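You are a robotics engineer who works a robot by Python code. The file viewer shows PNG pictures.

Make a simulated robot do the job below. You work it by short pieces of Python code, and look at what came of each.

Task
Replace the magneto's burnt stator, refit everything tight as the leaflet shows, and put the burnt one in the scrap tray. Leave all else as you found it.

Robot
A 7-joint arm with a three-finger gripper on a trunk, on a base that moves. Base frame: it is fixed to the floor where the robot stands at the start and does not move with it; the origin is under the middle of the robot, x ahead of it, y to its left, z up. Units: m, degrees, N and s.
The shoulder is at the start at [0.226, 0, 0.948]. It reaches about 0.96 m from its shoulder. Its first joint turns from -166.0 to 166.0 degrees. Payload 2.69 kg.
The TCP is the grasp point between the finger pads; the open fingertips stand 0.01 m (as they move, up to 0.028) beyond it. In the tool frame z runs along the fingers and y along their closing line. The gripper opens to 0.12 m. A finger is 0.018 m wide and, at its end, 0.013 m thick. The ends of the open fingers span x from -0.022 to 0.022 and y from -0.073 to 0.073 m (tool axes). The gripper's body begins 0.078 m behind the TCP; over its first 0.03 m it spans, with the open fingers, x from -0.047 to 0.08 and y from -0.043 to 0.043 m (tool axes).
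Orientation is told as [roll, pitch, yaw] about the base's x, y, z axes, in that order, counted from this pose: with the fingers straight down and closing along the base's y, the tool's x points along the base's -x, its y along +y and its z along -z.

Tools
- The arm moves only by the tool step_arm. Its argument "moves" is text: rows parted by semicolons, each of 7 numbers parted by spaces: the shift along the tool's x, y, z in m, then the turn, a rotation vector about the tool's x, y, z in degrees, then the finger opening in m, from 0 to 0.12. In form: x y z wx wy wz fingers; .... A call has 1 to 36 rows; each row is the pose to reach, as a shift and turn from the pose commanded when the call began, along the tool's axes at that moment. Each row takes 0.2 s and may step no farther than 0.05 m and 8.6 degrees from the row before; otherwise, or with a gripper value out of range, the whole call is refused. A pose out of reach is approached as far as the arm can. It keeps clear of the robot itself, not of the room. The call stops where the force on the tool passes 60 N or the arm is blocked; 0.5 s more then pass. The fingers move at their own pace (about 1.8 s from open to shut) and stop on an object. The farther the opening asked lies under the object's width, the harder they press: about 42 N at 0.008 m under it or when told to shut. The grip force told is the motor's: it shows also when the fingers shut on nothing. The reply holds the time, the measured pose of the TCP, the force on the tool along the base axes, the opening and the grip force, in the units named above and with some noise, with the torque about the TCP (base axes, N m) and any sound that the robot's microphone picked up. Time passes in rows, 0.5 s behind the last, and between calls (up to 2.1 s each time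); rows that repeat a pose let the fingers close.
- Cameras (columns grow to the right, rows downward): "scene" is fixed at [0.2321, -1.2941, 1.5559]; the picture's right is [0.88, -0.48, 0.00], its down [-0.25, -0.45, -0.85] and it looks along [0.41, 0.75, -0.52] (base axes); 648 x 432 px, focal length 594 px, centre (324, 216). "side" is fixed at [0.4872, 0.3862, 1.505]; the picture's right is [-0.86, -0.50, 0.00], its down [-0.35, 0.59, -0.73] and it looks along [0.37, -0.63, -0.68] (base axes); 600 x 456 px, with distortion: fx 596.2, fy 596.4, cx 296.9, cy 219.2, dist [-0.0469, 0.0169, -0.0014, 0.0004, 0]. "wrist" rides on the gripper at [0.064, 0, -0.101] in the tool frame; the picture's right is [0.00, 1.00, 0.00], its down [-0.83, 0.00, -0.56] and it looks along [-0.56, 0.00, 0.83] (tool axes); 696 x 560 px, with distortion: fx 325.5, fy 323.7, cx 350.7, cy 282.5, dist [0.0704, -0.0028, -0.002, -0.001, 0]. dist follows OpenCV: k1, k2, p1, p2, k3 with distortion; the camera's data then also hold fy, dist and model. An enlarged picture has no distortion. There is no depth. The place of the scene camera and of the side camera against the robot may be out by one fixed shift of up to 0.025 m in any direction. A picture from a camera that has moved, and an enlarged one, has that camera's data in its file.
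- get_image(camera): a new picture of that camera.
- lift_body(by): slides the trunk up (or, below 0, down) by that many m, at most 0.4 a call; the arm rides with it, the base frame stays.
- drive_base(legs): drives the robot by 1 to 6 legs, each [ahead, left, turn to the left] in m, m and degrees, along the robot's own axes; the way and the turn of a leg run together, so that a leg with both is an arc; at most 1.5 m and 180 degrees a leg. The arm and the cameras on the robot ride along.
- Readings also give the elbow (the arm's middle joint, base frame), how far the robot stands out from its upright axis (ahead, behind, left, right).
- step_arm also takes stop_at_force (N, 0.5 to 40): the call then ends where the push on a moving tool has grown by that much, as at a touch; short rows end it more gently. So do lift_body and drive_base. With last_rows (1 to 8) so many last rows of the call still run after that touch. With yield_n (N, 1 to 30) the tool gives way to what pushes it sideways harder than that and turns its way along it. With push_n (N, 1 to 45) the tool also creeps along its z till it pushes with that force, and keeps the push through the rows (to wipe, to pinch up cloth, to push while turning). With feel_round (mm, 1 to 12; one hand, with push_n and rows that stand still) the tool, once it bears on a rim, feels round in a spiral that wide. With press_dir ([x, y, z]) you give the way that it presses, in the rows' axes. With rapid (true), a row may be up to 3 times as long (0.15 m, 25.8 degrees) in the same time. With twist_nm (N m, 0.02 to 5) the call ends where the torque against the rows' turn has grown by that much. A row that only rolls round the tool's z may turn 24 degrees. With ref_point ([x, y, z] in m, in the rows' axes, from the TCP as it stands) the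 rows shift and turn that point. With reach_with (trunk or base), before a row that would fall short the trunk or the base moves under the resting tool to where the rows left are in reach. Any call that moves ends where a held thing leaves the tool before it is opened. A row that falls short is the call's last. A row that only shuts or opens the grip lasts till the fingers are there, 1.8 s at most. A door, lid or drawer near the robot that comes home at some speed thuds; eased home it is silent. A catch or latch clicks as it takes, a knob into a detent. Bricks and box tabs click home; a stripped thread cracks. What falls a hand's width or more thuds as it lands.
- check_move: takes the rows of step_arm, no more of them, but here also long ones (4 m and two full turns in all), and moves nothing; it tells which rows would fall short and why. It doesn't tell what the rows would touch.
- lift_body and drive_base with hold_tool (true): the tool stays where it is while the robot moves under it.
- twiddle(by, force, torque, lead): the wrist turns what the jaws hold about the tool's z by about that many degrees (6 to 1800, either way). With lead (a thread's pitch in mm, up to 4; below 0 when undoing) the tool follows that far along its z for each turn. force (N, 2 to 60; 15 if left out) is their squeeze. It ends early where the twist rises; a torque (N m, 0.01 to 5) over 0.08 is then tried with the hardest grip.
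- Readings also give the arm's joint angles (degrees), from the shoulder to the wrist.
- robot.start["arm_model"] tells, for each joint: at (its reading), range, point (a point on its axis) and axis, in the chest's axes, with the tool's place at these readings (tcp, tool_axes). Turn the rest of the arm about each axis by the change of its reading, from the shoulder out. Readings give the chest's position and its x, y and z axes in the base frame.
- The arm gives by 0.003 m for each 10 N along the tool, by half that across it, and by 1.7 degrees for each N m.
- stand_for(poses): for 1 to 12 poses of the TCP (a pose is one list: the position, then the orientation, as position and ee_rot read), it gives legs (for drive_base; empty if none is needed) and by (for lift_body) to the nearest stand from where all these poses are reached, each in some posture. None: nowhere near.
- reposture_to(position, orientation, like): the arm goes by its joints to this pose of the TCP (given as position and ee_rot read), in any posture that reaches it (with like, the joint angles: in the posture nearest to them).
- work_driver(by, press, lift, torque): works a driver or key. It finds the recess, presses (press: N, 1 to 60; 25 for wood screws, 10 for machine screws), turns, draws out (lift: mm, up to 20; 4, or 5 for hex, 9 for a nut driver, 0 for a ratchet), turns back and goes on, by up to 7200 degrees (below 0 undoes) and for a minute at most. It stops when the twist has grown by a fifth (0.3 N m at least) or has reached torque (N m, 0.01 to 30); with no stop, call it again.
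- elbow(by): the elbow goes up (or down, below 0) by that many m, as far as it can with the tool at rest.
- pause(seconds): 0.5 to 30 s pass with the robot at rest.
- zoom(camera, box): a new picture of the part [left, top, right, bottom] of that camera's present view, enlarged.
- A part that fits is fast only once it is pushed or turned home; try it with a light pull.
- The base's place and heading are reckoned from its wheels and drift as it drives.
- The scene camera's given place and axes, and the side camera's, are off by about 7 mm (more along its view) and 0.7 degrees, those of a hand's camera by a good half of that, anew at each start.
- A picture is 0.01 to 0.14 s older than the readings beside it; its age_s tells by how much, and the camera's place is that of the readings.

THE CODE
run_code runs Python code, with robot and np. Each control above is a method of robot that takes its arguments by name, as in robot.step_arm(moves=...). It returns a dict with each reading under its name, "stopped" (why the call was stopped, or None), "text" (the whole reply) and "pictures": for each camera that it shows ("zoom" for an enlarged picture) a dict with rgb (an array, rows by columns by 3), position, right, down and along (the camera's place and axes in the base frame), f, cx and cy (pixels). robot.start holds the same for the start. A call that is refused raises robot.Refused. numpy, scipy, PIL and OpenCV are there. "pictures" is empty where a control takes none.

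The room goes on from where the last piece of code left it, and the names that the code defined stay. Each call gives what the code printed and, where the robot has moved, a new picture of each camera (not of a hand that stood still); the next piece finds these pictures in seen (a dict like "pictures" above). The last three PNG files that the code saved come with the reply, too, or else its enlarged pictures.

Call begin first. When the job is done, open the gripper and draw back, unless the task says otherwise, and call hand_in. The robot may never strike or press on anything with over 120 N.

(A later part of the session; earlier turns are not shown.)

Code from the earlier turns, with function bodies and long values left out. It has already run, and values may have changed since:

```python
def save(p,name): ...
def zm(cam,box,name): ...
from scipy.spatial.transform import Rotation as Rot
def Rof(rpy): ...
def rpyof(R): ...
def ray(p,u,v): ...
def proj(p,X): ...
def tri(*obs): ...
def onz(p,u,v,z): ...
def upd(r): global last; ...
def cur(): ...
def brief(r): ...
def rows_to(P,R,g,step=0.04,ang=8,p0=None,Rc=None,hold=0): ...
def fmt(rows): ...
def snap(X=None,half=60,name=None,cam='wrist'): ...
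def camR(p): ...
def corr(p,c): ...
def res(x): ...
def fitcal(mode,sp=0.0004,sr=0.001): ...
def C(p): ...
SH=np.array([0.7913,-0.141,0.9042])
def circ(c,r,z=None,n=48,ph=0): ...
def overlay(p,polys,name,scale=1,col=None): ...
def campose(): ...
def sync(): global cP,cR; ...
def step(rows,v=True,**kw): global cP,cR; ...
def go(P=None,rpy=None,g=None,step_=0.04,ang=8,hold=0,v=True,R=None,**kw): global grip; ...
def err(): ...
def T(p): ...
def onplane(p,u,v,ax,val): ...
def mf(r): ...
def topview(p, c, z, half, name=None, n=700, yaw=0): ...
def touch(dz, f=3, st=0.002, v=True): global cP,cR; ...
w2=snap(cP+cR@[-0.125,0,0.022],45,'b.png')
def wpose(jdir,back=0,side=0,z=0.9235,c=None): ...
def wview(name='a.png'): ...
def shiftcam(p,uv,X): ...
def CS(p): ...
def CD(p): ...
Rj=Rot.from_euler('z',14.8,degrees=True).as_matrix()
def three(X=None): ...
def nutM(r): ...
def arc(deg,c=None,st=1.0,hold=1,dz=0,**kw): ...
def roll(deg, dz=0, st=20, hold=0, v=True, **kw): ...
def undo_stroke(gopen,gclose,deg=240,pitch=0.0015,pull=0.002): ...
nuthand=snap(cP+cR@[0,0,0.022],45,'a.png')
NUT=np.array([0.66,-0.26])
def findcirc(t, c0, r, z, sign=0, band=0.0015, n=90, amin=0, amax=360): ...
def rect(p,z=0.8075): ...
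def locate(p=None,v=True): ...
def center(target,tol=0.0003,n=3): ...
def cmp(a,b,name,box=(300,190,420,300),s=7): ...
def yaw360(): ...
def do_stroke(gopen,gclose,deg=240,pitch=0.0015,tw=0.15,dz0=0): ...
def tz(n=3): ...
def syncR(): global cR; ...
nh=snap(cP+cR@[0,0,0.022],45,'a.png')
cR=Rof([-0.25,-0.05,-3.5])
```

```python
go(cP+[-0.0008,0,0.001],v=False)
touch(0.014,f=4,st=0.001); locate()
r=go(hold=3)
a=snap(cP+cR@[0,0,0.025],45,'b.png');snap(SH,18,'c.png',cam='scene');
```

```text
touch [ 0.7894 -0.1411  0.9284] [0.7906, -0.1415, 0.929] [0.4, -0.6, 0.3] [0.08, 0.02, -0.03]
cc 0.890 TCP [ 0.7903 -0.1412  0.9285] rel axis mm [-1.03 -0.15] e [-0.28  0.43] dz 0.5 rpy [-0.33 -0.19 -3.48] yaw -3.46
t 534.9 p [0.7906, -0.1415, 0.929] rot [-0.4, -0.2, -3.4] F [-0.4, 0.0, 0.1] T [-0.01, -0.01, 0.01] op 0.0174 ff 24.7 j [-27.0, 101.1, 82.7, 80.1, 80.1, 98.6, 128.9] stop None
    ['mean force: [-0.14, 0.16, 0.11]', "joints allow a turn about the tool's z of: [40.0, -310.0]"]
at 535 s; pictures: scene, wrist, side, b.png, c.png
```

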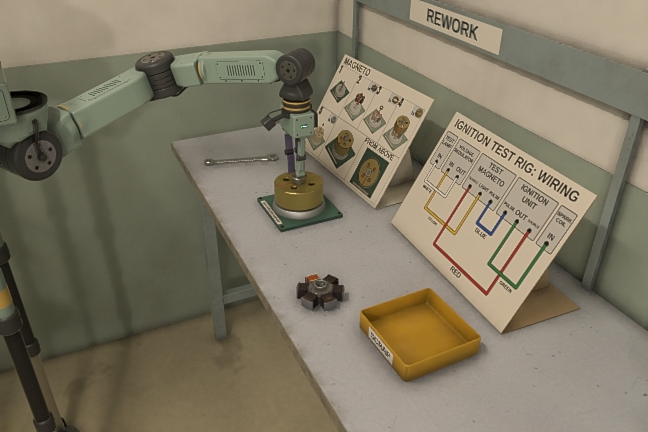

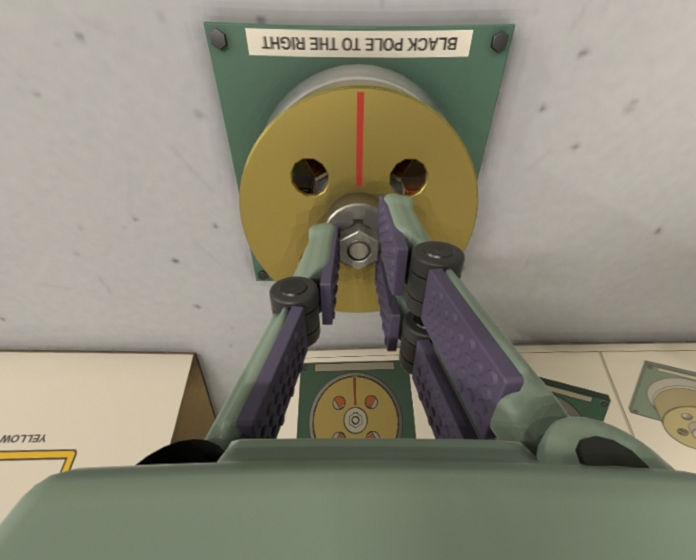

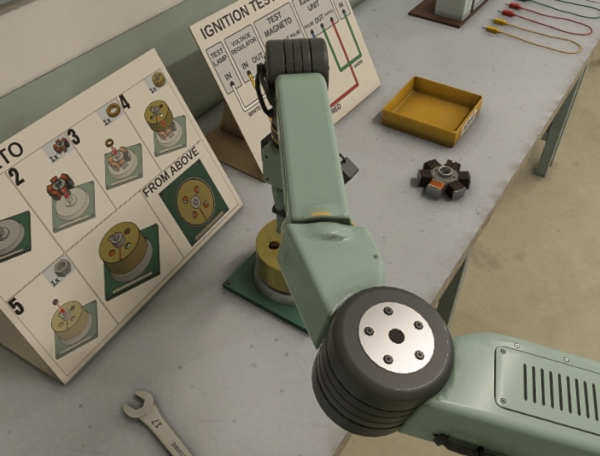

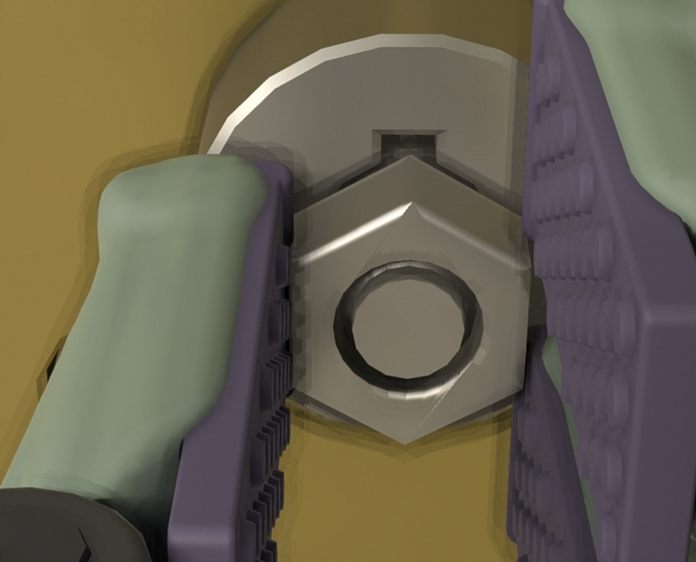

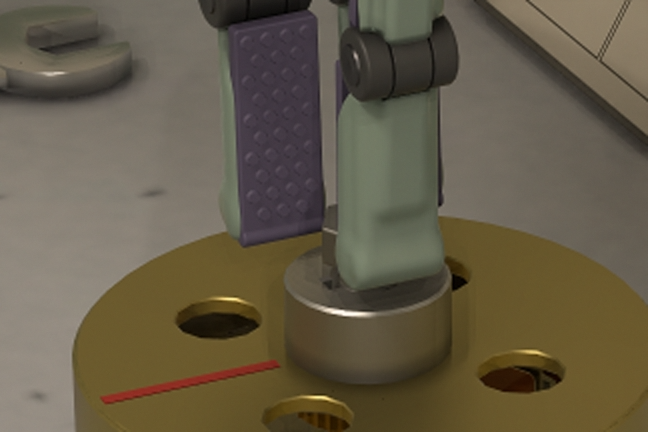

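```python
go(cP+[0.0005,0,-0.0008],hold=2)
for k in range(2): roll(120,st=15,hold=2)
for k in range(4): r=roll(-60,-0.00025,st=12,hold=2,twist_nm=0.2)
nutin=240
r=go(cP+[0,0,0.0035],hold=2); go(cP-[0,0,0.003],hold=2)
snap(cP+cR@[0,0,0.025],45,'b.png');snap(SH,18,'c.png',cam='scene');
```

```text
t 535.6 p [0.7906, -0.1415, 0.929] rot [-0.4, -0.1, -3.4] F [-1.9, 1.2, 1.1] T [0.0, 0.01, -0.02] op 0.0174 ff 24.3 j [-26.9, 101.0, 82.7, 79.9, 80.1, 98.7, 129.0] stop None
    ['mean force: [-2.63, 0.92, 2.31]', "joints allow a turn about the tool's z of: [40.0, -310.0]"]
t 537.7 p [0.7913, -0.1411, 0.927] rot [0.0, -0.1, 116.7] F [1.0, 3.9, 0.9] T [0.04, -0.04, -0.19] op 0.0174 ff 24.6 j [-27.0, 106.8, 89.7, 79.6, 73.6, 93.4, 10.2] stop None
    ['mean force: [1.07, 2.11, 0.52]', "joints allow a turn about the tool's z of: [160.0, -190.0]"]
t 539.8 p [0.7911, -0.1428, 0.9273] rot [0.2, 0.0, -123.5] F [0.4, -0.2, 1.1] T [-0.03, 0.0, -0.05] op 0.0174 ff 24.9 j [-26.9, 109.8, 93.4, 79.9, 70.0, 90.1, -108.9] stop None
    ['mean force: [1.34, -0.65, -0.32]', "joints allow a turn about the tool's z of: [280.0, -70.0]"]
t 541.3 p [0.7899, -0.141, 0.9263] rot [0.1, -0.3, 176.5] F [-2.9, 0.4, -0.3] T [0.04, 0.07, -0.04] op 0.0174 ff 24.5 j [-26.9, 106.1, 89.0, 79.5, 74.0, 94.0, -49.7] stop None
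    ['mean force: [-3.37, -0.08, -0.66]', "joints allow a turn about the tool's z of: [220.0, -130.0]"]
t 542.8 p [0.7917, -0.1405, 0.9251] rot [0.1, -0.2, 116.4] F [-1.2, 3.1, 0.5] T [0.08, 0.1, -0.02] op 0.0174 ff 23.7 j [-26.8, 103.3, 85.7, 79.6, 77.6, 96.7, 9.8] stop None
    ['mean force: [-1.9, 3.01, 0.09]', "joints allow a turn about the tool's z of: [160.0, -190.0]"]
t 544.3 p [0.7926, -0.1405, 0.9266] rot [-0.2, -0.5, 56.3] F [4.8, 2.7, -0.2] T [0.1, -0.05, 0.03] op 0.0174 ff 24.5 j [-26.8, 101.1, 83.0, 79.9, 80.6, 98.6, 69.1] stop None
    ['mean force: [4.83, 2.96, -0.06]', "joints allow a turn about the tool's z of: [100.0, -250.0]"]
t 545.8 p [0.7936, -0.1433, 0.9268] rot [-0.1, -0.4, -3.4] F [6.5, -1.2, -2.1] T [-0.04, -0.16, 0.04] op 0.0174 ff 24.5 j [-26.5, 99.3, 80.9, 79.8, 82.6, 100.2, 128.7] stop None
    ['mean force: [5.9, -1.28, -2.38]', "joints allow a turn about the tool's z of: [40.0, -310.0]"]
t 546.5 p [0.7936, -0.1434, 0.9268] rot [0.1, -0.3, -3.3] F [6.8, -1.0, -7.1] T [-0.03, -0.18, 0.03] op 0.0174 ff 24.0 j [-26.4, 99.4, 81.0, 79.7, 82.5, 100.3, 128.7] stop None
    ['mean force: [5.54, -0.97, -7.77]', "joints allow a turn about the tool's z of: [40.0, -310.0]"]
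t 547.2 p [0.7936, -0.1434, 0.9268] rot [0.0, -0.3, -3.3] F [6.9, -0.7, -0.6] T [-0.02, -0.16, -0.02] op 0.0174 ff 24.2 j [-26.4, 99.3, 81.0, 79.7, 82.6, 100.2, 128.7] stop None
    ['mean force: [6.23, -0.75, -1.45]', "joints allow a turn about the tool's z of: [40.0, -310.0]"]
at 547 s; pictures: scene, wrist, side, b.png, c.png
```

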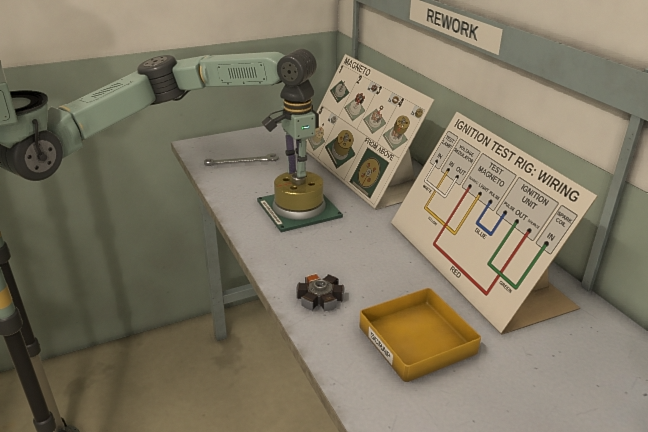

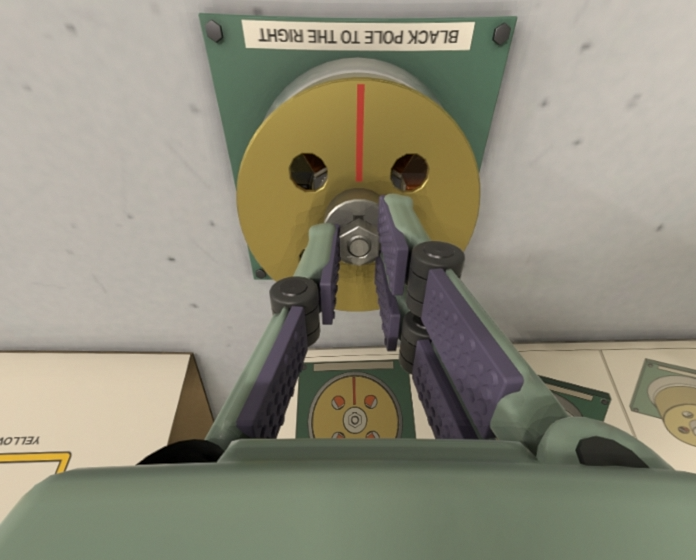

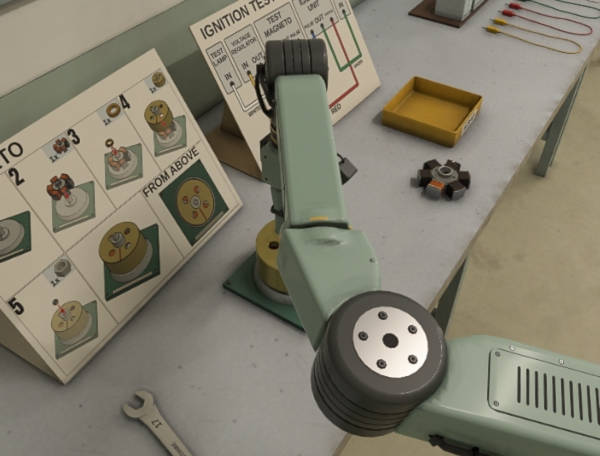

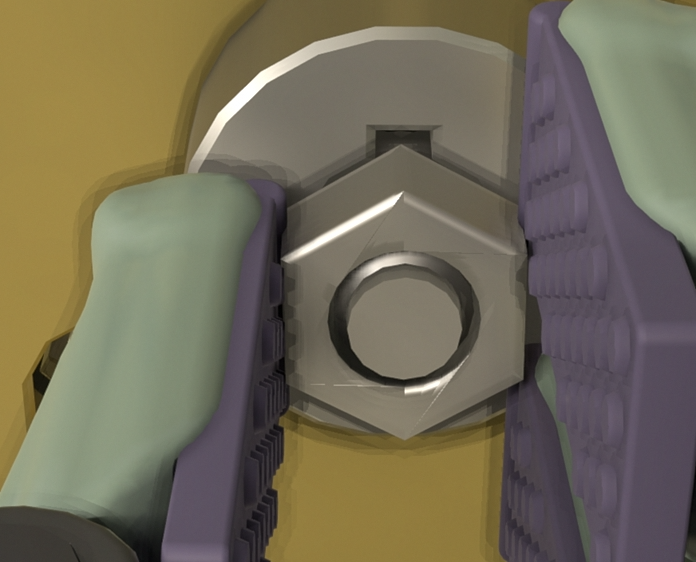

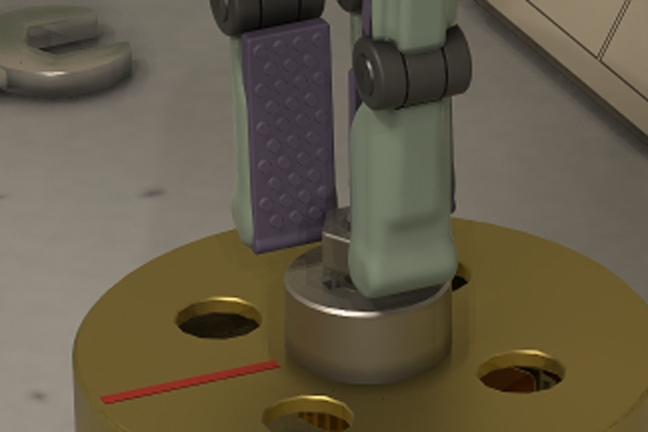

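```python
go(g=0.026,hold=1,v=False)
go([0.7903,-0.1412,0.9273],hold=1,v=False); locate()
for k in range(5):
    if cP[2]<0.9238: go([cP[0],cP[1],0.9242],g=0.026,v=False)
    r,d_=do_stroke(0.026,0.011,tw=0.15); nutin+=d_
    if r['stopped']: break
print(nutin)
snap(cP+cR@[0,0,0.025],45,'b.png');snap(SH,18,'c.png',cam='scene');
```

```text
cc 0.923 TCP [ 0.7916 -0.1417  0.9271] rel axis mm [ 0.32 -0.71] e [-0.68 -1.62] dz 0.3 rpy [ 0.01 -0.26 -3.58] yaw -3.50
z 0.9263 [0.7923, -0.1423, 0.926] op 0.0173 0.0173 F [ 3.26  0.72 -0.22] T [-0.01, -0.07, 0.03] turned 240 None
z 0.9253 [0.7925, -0.1432, 0.9256] op 0.0172 0.0172 F [ 0.03  0.11 -0.02] T [0.01, 0.0, 0.01] turned 240 None
z 0.9243 [0.7917, -0.1404, 0.9243] op 0.0175 0.0175 F [0.45 0.46 0.17] T [0.02, 0.0, 0.01] turned 240 None
z 0.9233 [0.7895, -0.1412, 0.9234] op 0.0173 0.0173 F [-0.8  1.5  0.3] T [0.03, 0.0, -0.17] turned 98 stopped in row 14: the torque grew by the amount asked; the commanded pose is now the measured one
1058.4616284754263
at 588 s; pictures: scene, wrist, side, b.png, c.png
```

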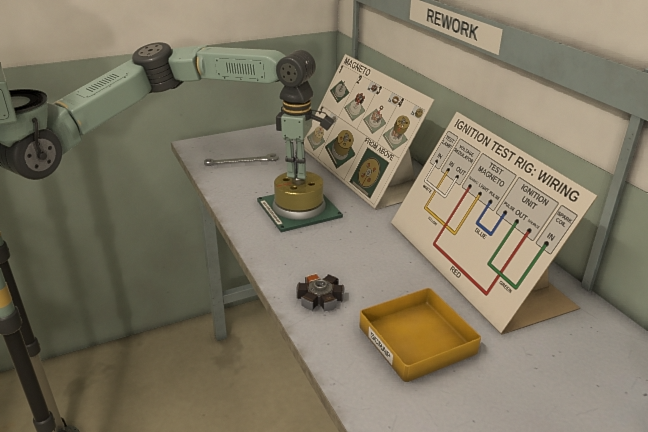

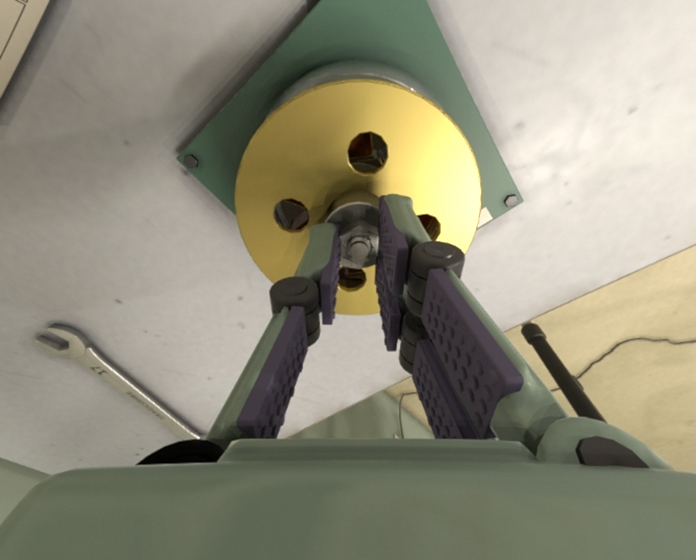

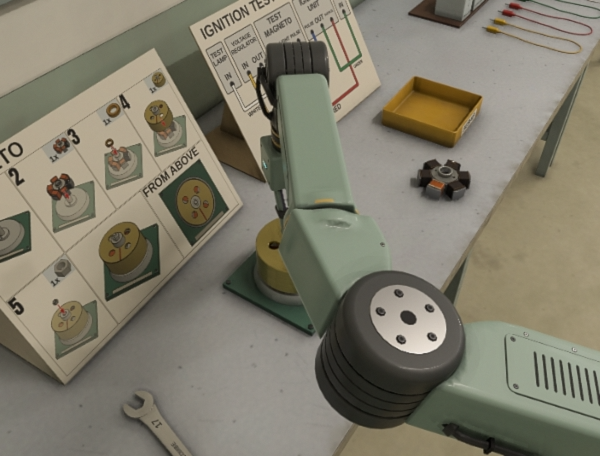

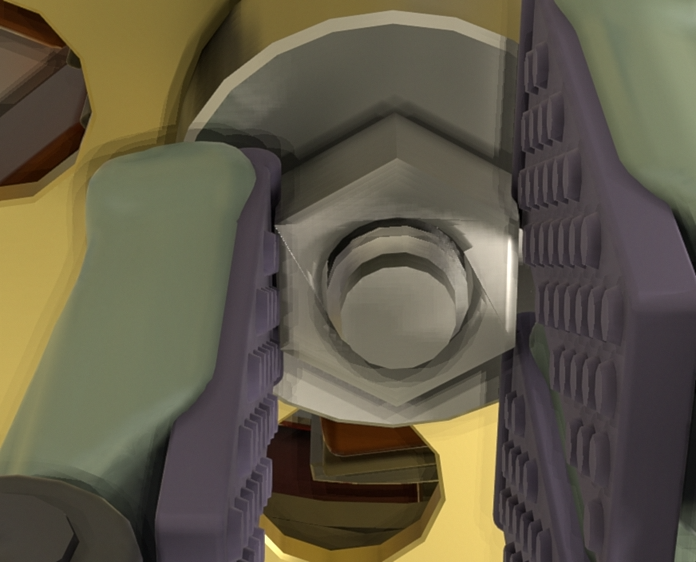

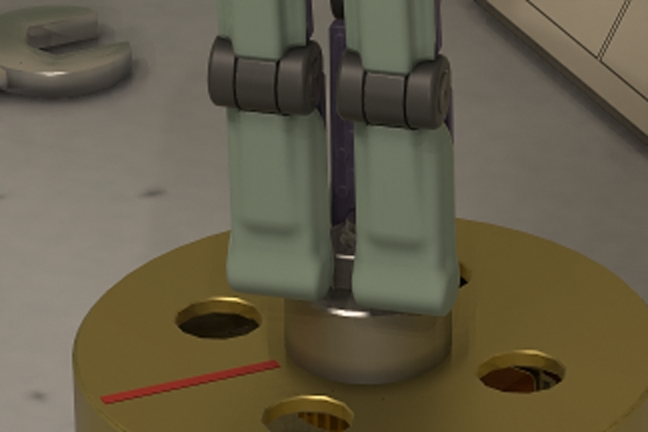

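```python
go(g=0.028,hold=1,v=False)
go(cP+[0,0,0.02],step_=0.01,v=False)
roll(-3.5-yaw360(),st=20,hold=2,v=False); syncR()
go([0.7905,-0.1412,0.94],[0,0,-3.5],hold=2,v=False); P=locate()
a=snap(SH,45,'a.png')
q=C(a['zoom']); topview(q,SH,0.9002,0.016,'b.png',n=641)
go([0.75,0.0,0.96],[0,0,0],g=0.034,v=False)
go([0.735,0.1886,0.96],[0,0,-16.5],v=False)
go([0.735,0.1886,0.85],step_=0.03,hold=2); err()
w=snap(name='c.png')
```

```text
cc 0.881 TCP [ 0.7911 -0.1415  0.9409] rel axis mm [-0.24 -0.54] e [ 0.28 -1.65] dz 0.9 rpy [ 0.06  0.04 -3.38] yaw -3.22
t 596.9 p [0.7372, 0.1889, 0.8519] rot [0.2, 0.2, -16.2] F [0.5, -0.1, 0.8] T [0.0, 0.0, 0.03] op 0.0345 ff 0.0 j [-66.6, 92.5, 84.3, 93.0, 87.4, 95.8, 169.7] stop None
    ['mean force: [0.34, 0.08, -0.19]', "joints allow a turn about the tool's z of: [0.0, -350.0]"]
cam-cmd mm [-0.3 -0.1  2.4] read-cmd [2.2 0.3 1.9] cam rpy [  0.26   0.22 -16.18] cmd rpy [  0.    0.  -16.5]
at 597 s; pictures: scene, wrist, side, a.png, b.png, c.png
```

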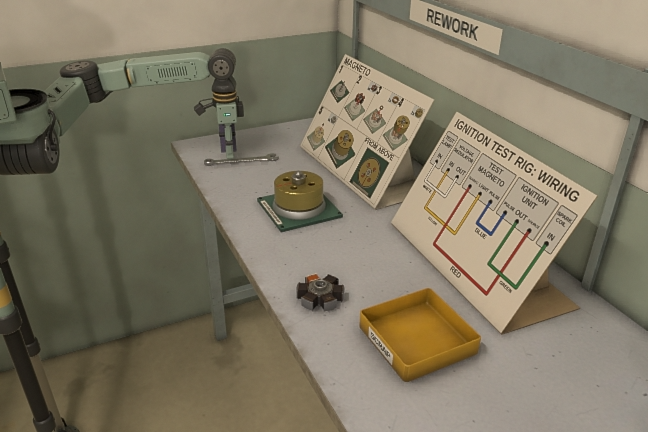

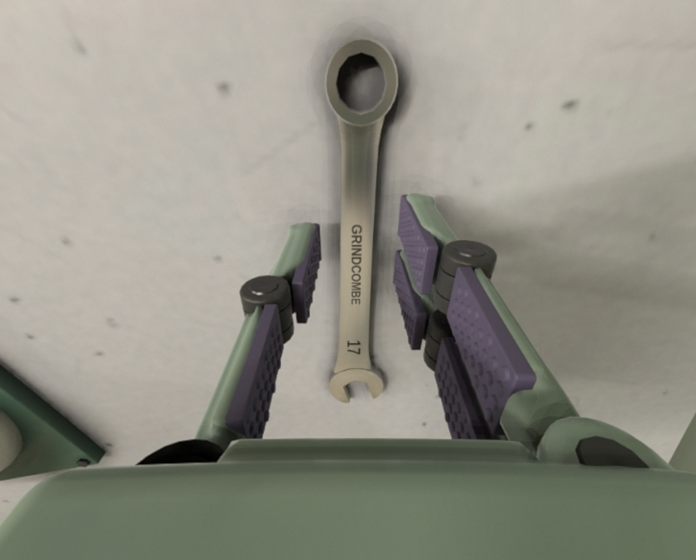

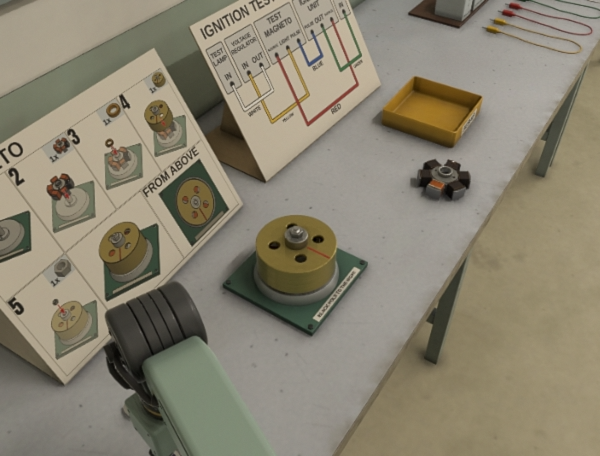

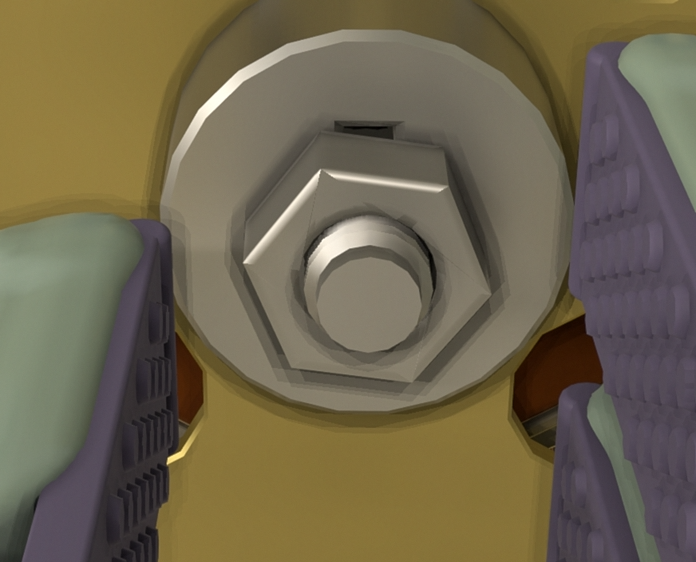

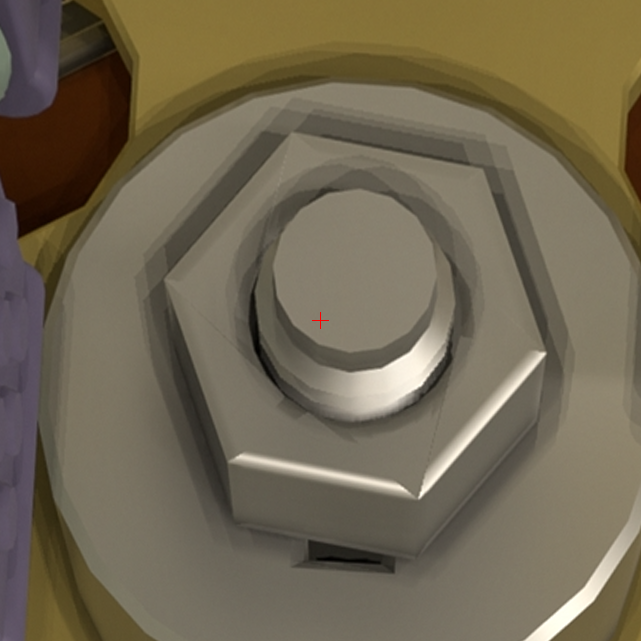

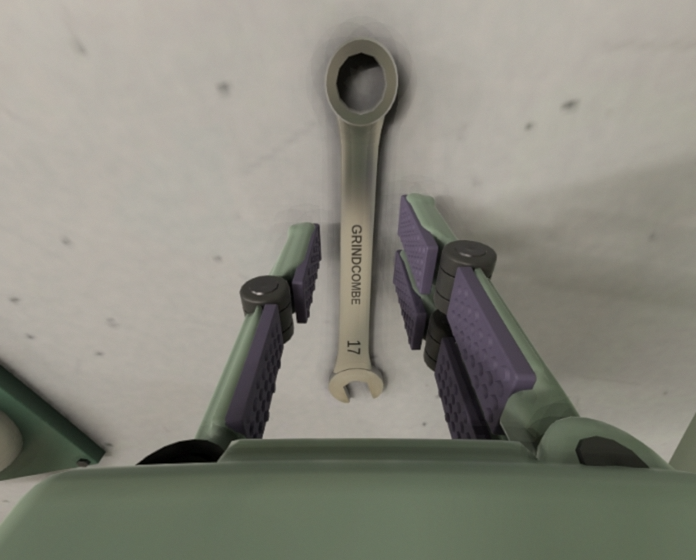

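```python
cR=Rof([0.2,0.2,-16.2])
go([0.7345,0.1884,0.838],[0,0,-16.5],g=0.028,step_=0.006,v=False)
touch(0.02)
go(cP+[0,0,0.0004],v=False)
go(g=0.0,hold=2)
WPICK2=(cP.copy(),cR.copy())
go(cP+[0,0,0.02],step_=0.005,hold=2)
w3=snap(cP+cR@[-0.125,0,0.022],45,'a.png'); cmp(w2,w3,'b.png',(310,370,410,445),8)
```

```text
touch [0.7345 0.1884 0.8282] [0.734, 0.1883, 0.8286] [0.3, -0.4, -0.6] [-0.02, -0.01, 0.01]
t 601.8 p [0.734, 0.1884, 0.8285] rot [0.0, -0.2, -16.8] F [0.2, 0.0, -0.3] T [0.01, -0.06, 0.05] op 0.0171 ff 42.1 j [-67.4, 90.7, 86.0, 94.2, 89.2, 93.7, 169.9] stop None
    ['mean force: [-0.02, -0.02, 0.25]', "joints allow a turn about the tool's z of: [0.0, -340.0]"]
t 603.3 p [0.7352, 0.1883, 0.8493] rot [0.0, -0.2, -16.8] F [0.1, -0.4, -1.3] T [0.04, 0.05, 0.05] op 0.0171 ff 42.1 j [-67.0, 92.2, 84.5, 93.5, 87.5, 95.2, 170.1] stop None
    ['mean force: [-0.35, -0.43, -1.4]', "joints allow a turn about the tool's z of: [0.0, -340.0]"]
at 603 s; pictures: scene, wrist, side, a.png, b.png
```

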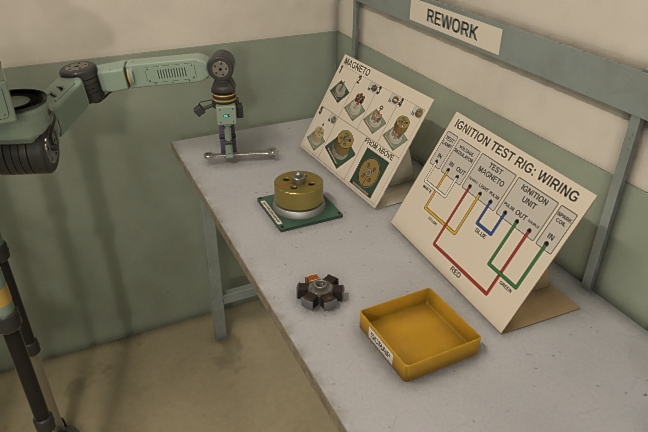

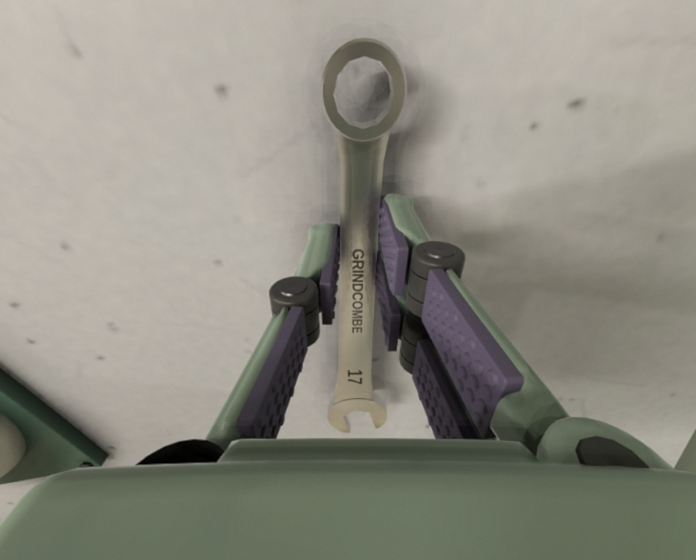

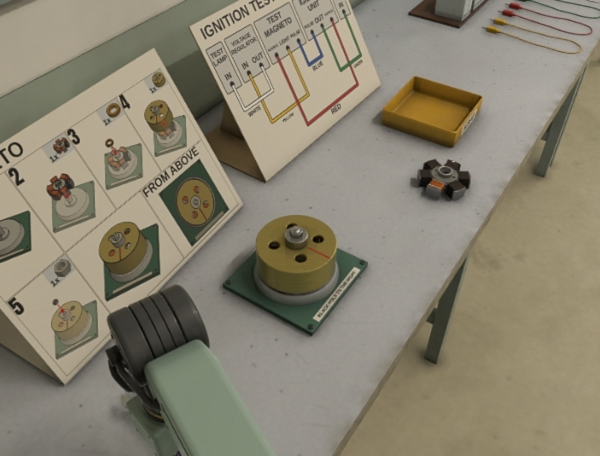

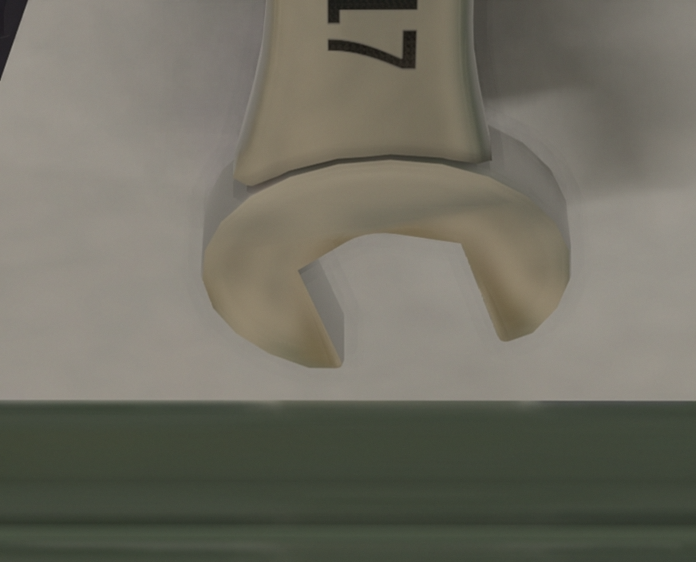

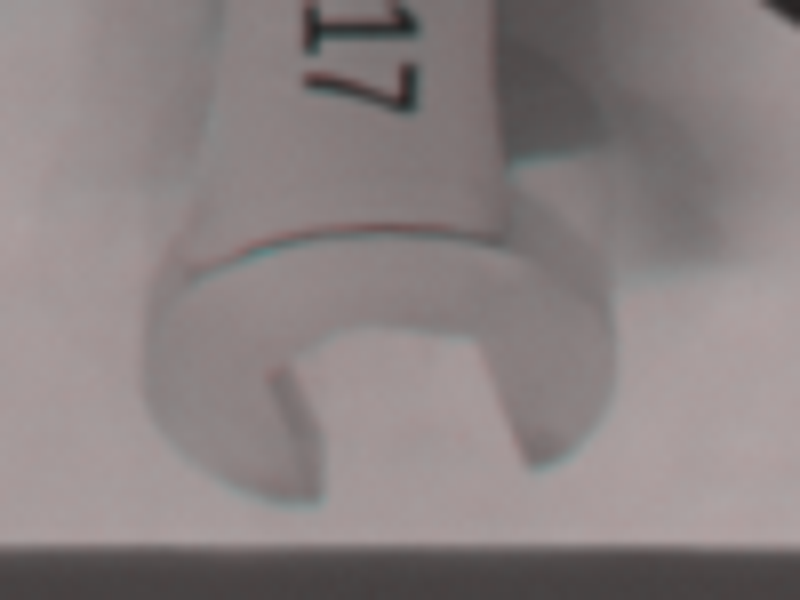

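```python
JAW=np.array([-0.1272,0.0028,0]); JD=19.2
go([cP[0],cP[1],0.95],v=False)
P,R=wpose(JD,0.026,z=0.95); go(P,R=R,step_=0.03,v=False)
P,R=wpose(JD,0.023,z=0.9245); go(P,R=R,step_=0.006,hold=2); err()
a,zs,zd=three();
```

```text
t 608.9 p [0.643, -0.1619, 0.9252] rot [-0.3, 0.0, 4.0] F [-0.2, 0.7, -0.8] T [-0.02, 0.04, -0.03] op 0.0171 ff 41.8 j [-37.0, 105.9, 81.1, 111.4, 71.9, 92.0, 100.1] stop None
    ['mean force: [-0.42, 0.23, -1.32]', "joints allow a turn about the tool's z of: [70.0, -280.0]"]
cam-cmd mm [-0.8 -1.1  0.7] read-cmd [ 0.  -0.8  0.7] cam rpy [-0.23  0.06  3.96] cmd rpy [0.  0.  4.4]
at 609 s; pictures: scene, wrist, side, a.png, b.png, c.png
```

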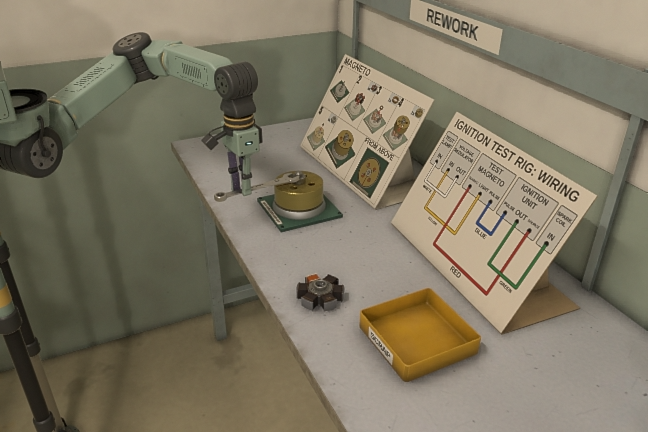

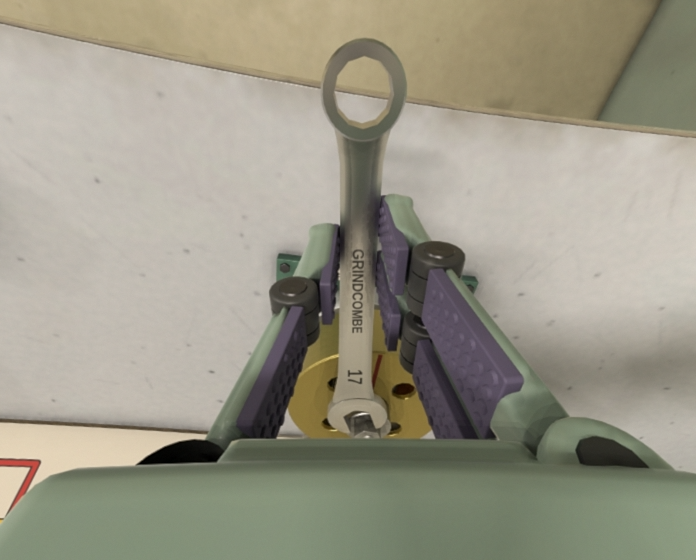

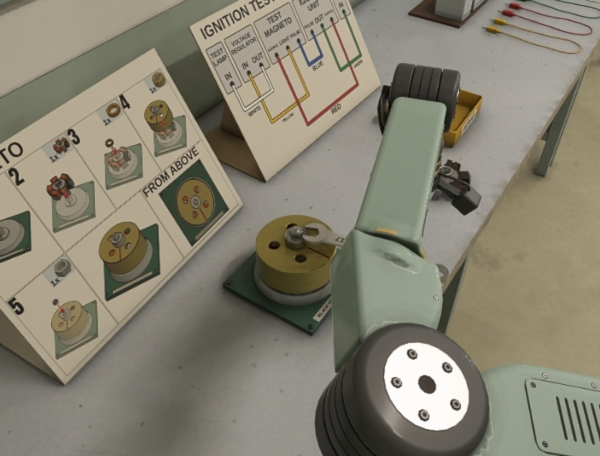

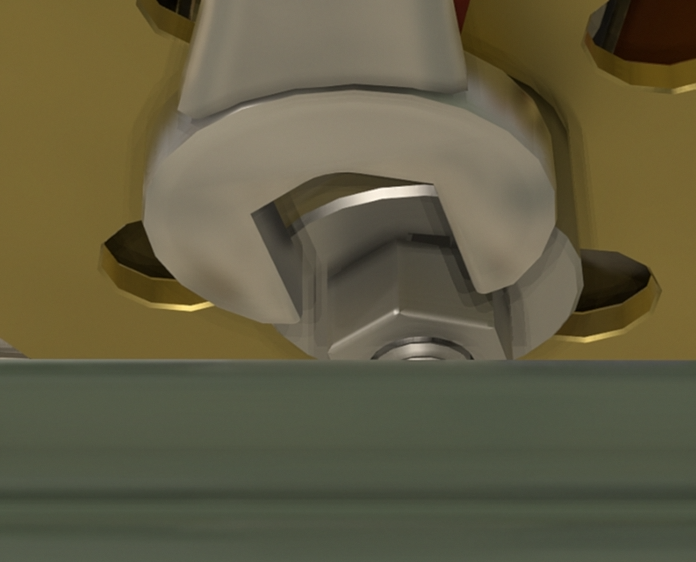

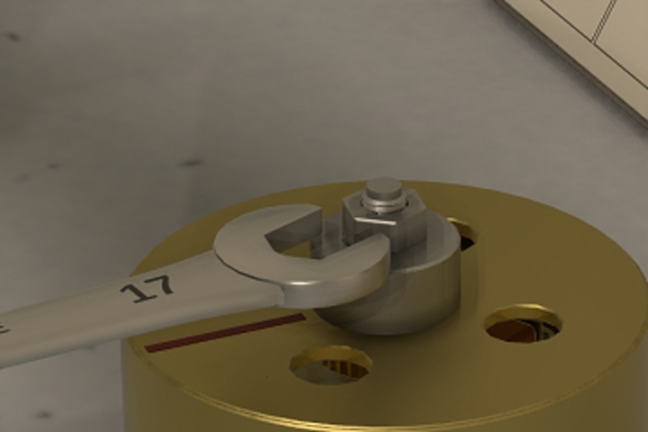

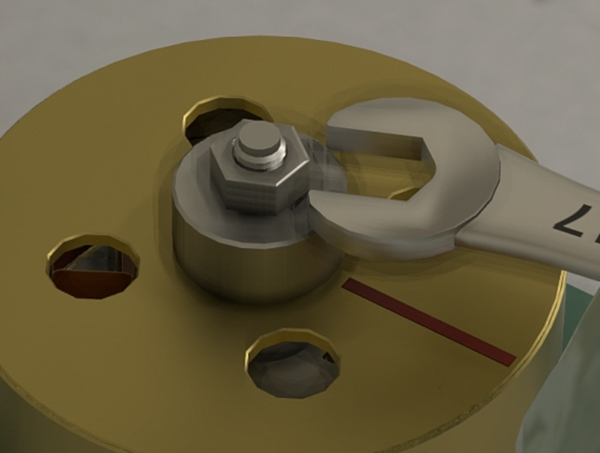

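```python
for n_,(u1,u2) in dict(a=((309,258),(425,138)),b=((266,235),(413,195)),ta=((389,237),(328,125)),tb=((322,207),(309,191)),s=((384,187),(260,136))).items():
    X,e=tri((CS(zs['zoom']),*u1),(CD(zd['zoom']),*u2)); print(n_,Rot.from_euler('z',-JD,degrees=True).apply(X-SH),X[2],e)
t=T(a['zoom'])
for n_,uv,z in [('a',(251,214),0.022),('b',(436,184),0.022),('ta',(299,320),0.022),('tb',(481,292),0.022),('nutc',(399,310),0.023),('nutl',(329,351),0.023),('nutr',(494,326),0.023)]:
    print(n_,Rj@onplane(t,*uv,2,z))
```

```text
a [-0.031  -0.0078 -0.0024] 0.9017968135524898 [0.0006, 0.0006]
b [-0.0306  0.0069 -0.0026] 0.9016476020983922 [0.0003, 0.0003]
ta [-0.0107 -0.0112 -0.0047] 0.8994962254707215 [0.0007, 0.0007]
tb [-0.0111  0.0087 -0.0036] 0.9005874846600833 [0.0002, 0.0002]
s [ 0.     -0.0001  0.0003] 0.9044681617045162 [0.0001, 0.0001]
a [-0.1144 -0.0377  0.022 ]
b [-0.1143 -0.0203  0.022 ]
ta [-0.1317 -0.0376  0.022 ]
tb [-0.1316 -0.0199  0.022 ]
nutc [-0.1341 -0.0284  0.023 ]
nutl [-0.1391 -0.0365  0.023 ]
nutr [-0.139  -0.0201  0.023 ]
at 609 s; pictures: none, as the robot has not moved
```

```python
side_=0.0009
P,R=wpose(JD,0.023,side_,z=0.924); go(P,R=R,hold=1,v=False)
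P,R=wpose(JD,-0.0015,side_,z=0.924); r=go(P,R=R,step_=0.002,stop_at_force=8); err()
three();
```

```text
t 612.4 p [0.6638, -0.1522, 0.9247] rot [0.2, -0.1, 3.9] F [-3.5, -2.0, -0.8] T [0.0, -0.02, -0.13] op 0.0171 ff 42.4 j [-36.8, 105.5, 82.0, 107.8, 72.9, 92.7, 103.7] stop None
    ["joints allow a turn about the tool's z of: [70.0, -280.0]"]
cam-cmd mm [-1.9 -0.3  0.6] read-cmd [-2.   0.   0.7] cam rpy [ 0.08 -0.12  3.89] cmd rpy [0.  0.  4.4]
at 612 s; pictures: scene, wrist, side, a.png, b.png, c.png
```

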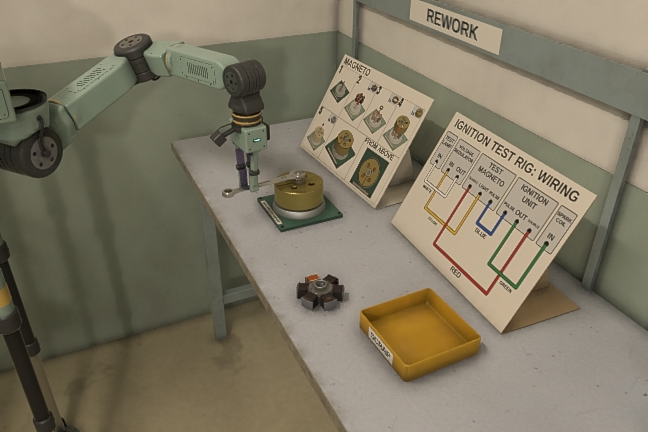

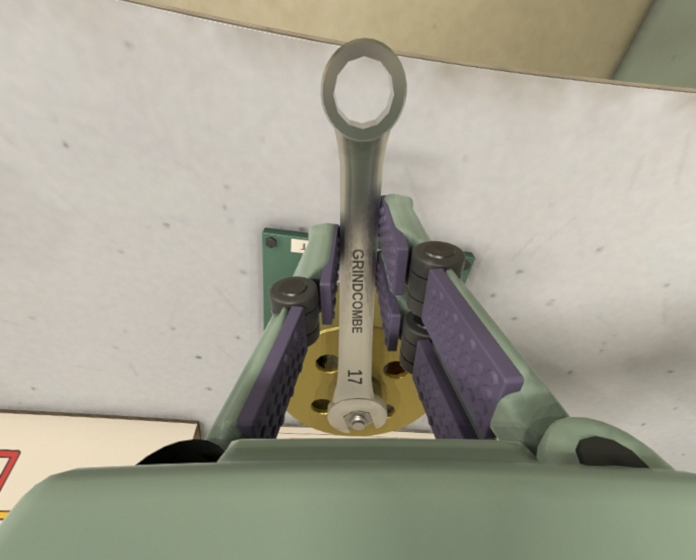

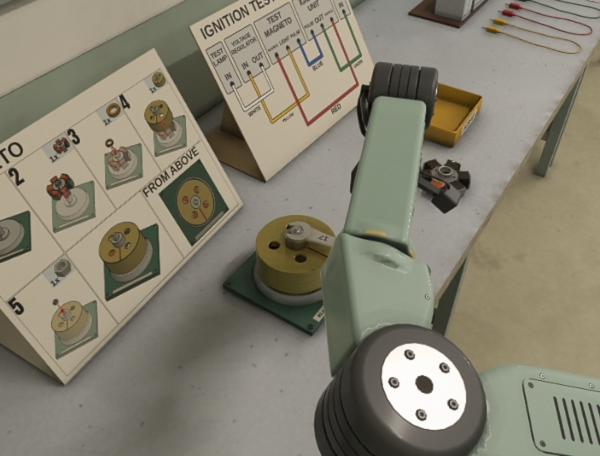

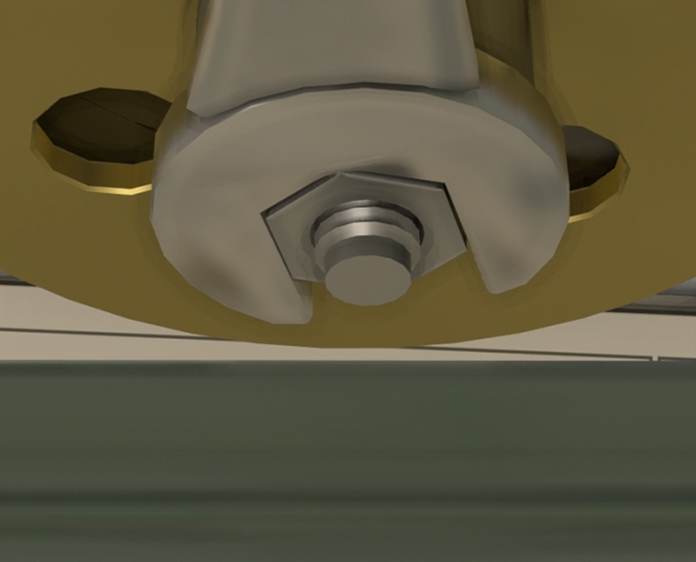

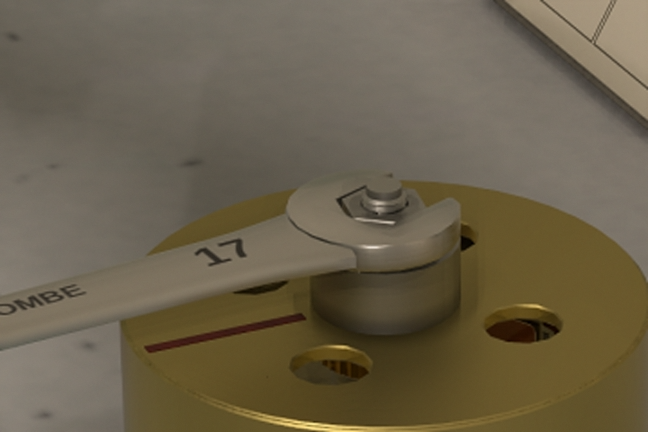

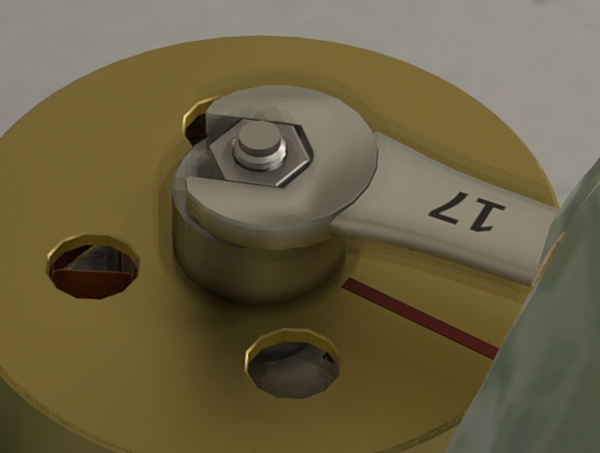

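```python
tot=0
for k in range(16):
    r=arc(-2.0 if tot<18 else -1.0,hold=3); tot+=2 if tot<18 else 1; M=nutM(r)
    print(tot,r['ee_rot'],r['position'],mf(r),r['torque'],'M %.2f'%M,r['opening'],r['stopped'])
    if r['stopped'] or M>2.3: break
three();
```

```text
2 [-0.1, 0.0, 1.9] [0.6625, -0.1485, 0.9244] [-2.95 -1.54 -0.6 ] [-0.04, -0.01, -0.19] M -0.01 0.0171 None
4 [-0.1, 0.2, 0.4] [0.663, -0.145, 0.9248] [-2.75 -3.81 -1.02] [-0.12, 0.13, -0.06] M 0.42 0.0171 None
6 [-0.1, 0.2, -1.7] [0.6629, -0.1394, 0.9265] [-2.4  -4.23 -0.47] [0.03, 0.01, -0.02] M 0.53 0.0171 None
8 [-0.1, 0.1, -3.7] [0.6629, -0.1375, 0.9252] [-2.73 -4.27 -0.65] [0.05, 0.0, 0.12] M 0.68 0.0171 None
10 [-0.1, 0.1, -5.5] [0.6646, -0.1335, 0.9241] [-3.54 -5.13 -0.52] [-0.18, 0.09, 0.22] M 0.90 0.0171 None
12 [-0.2, 0.0, -7.3] [0.664, -0.1265, 0.9239] [-3.36 -6.1  -0.23] [-0.19, 0.09, 0.23] M 1.06 0.0171 None
14 [-0.2, 0.0, -9.1] [0.6652, -0.1249, 0.9249] [-3.08 -6.49 -0.65] [-0.21, 0.11, 0.34] M 1.21 0.0171 None
16 [-0.3, 0.0, -11.0] [0.6644, -0.1201, 0.9231] [-2.8  -7.19 -0.44] [-0.17, 0.05, 0.37] M 1.34 0.0171 None
18 [-0.3, 0.1, -12.9] [0.667, -0.1159, 0.9235] [-2.37 -8.48 -0.88] [-0.13, 0.09, 0.38] M 1.49 0.0171 None
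19 [-0.3, 0.0, -14.0] [0.6658, -0.1144, 0.9246] [-2.93 -8.97 -0.59] [-0.12, 0.12, 0.42] M 1.62 0.0171 None
20 [-0.3, 0.0, -14.9] [0.6664, -0.1122, 0.9235] [-3.2  -9.05 -0.9 ] [-0.12, 0.1, 0.45] M 1.67 0.0171 None
21 [-0.3, 0.0, -15.8] [0.6675, -0.1101, 0.9242] [-4.99 -8.56 -1.26] [-0.15, 0.11, 0.53] M 1.74 0.0171 None
22 [-0.3, 0.0, -17.0] [0.6684, -0.1074, 0.9235] [-4.69 -9.73 -0.98] [-0.17, 0.12, 0.49] M 1.84 0.0175 None
23 [-0.3, 0.0, -17.8] [0.6684, -0.1056, 0.9237] [ -4.35 -10.32  -2.42] [-0.15, 0.1, 0.47] M 1.89 0.0175 None
24 [-0.4, 0.1, -18.8] [0.6689, -0.1026, 0.9262] [-6.14 -9.84 -0.7 ] [-0.21, 0.09, 0.52] M 1.96 0.0175 None
25 [-0.4, 0.0, -19.8] [0.6696, -0.1018, 0.9254] [-6.54 -9.75 -0.44] [-0.16, 0.07, 0.56] M 2.00 0.0175 None
at 629 s; pictures: scene, wrist, side, a.png, b.png, c.png
```

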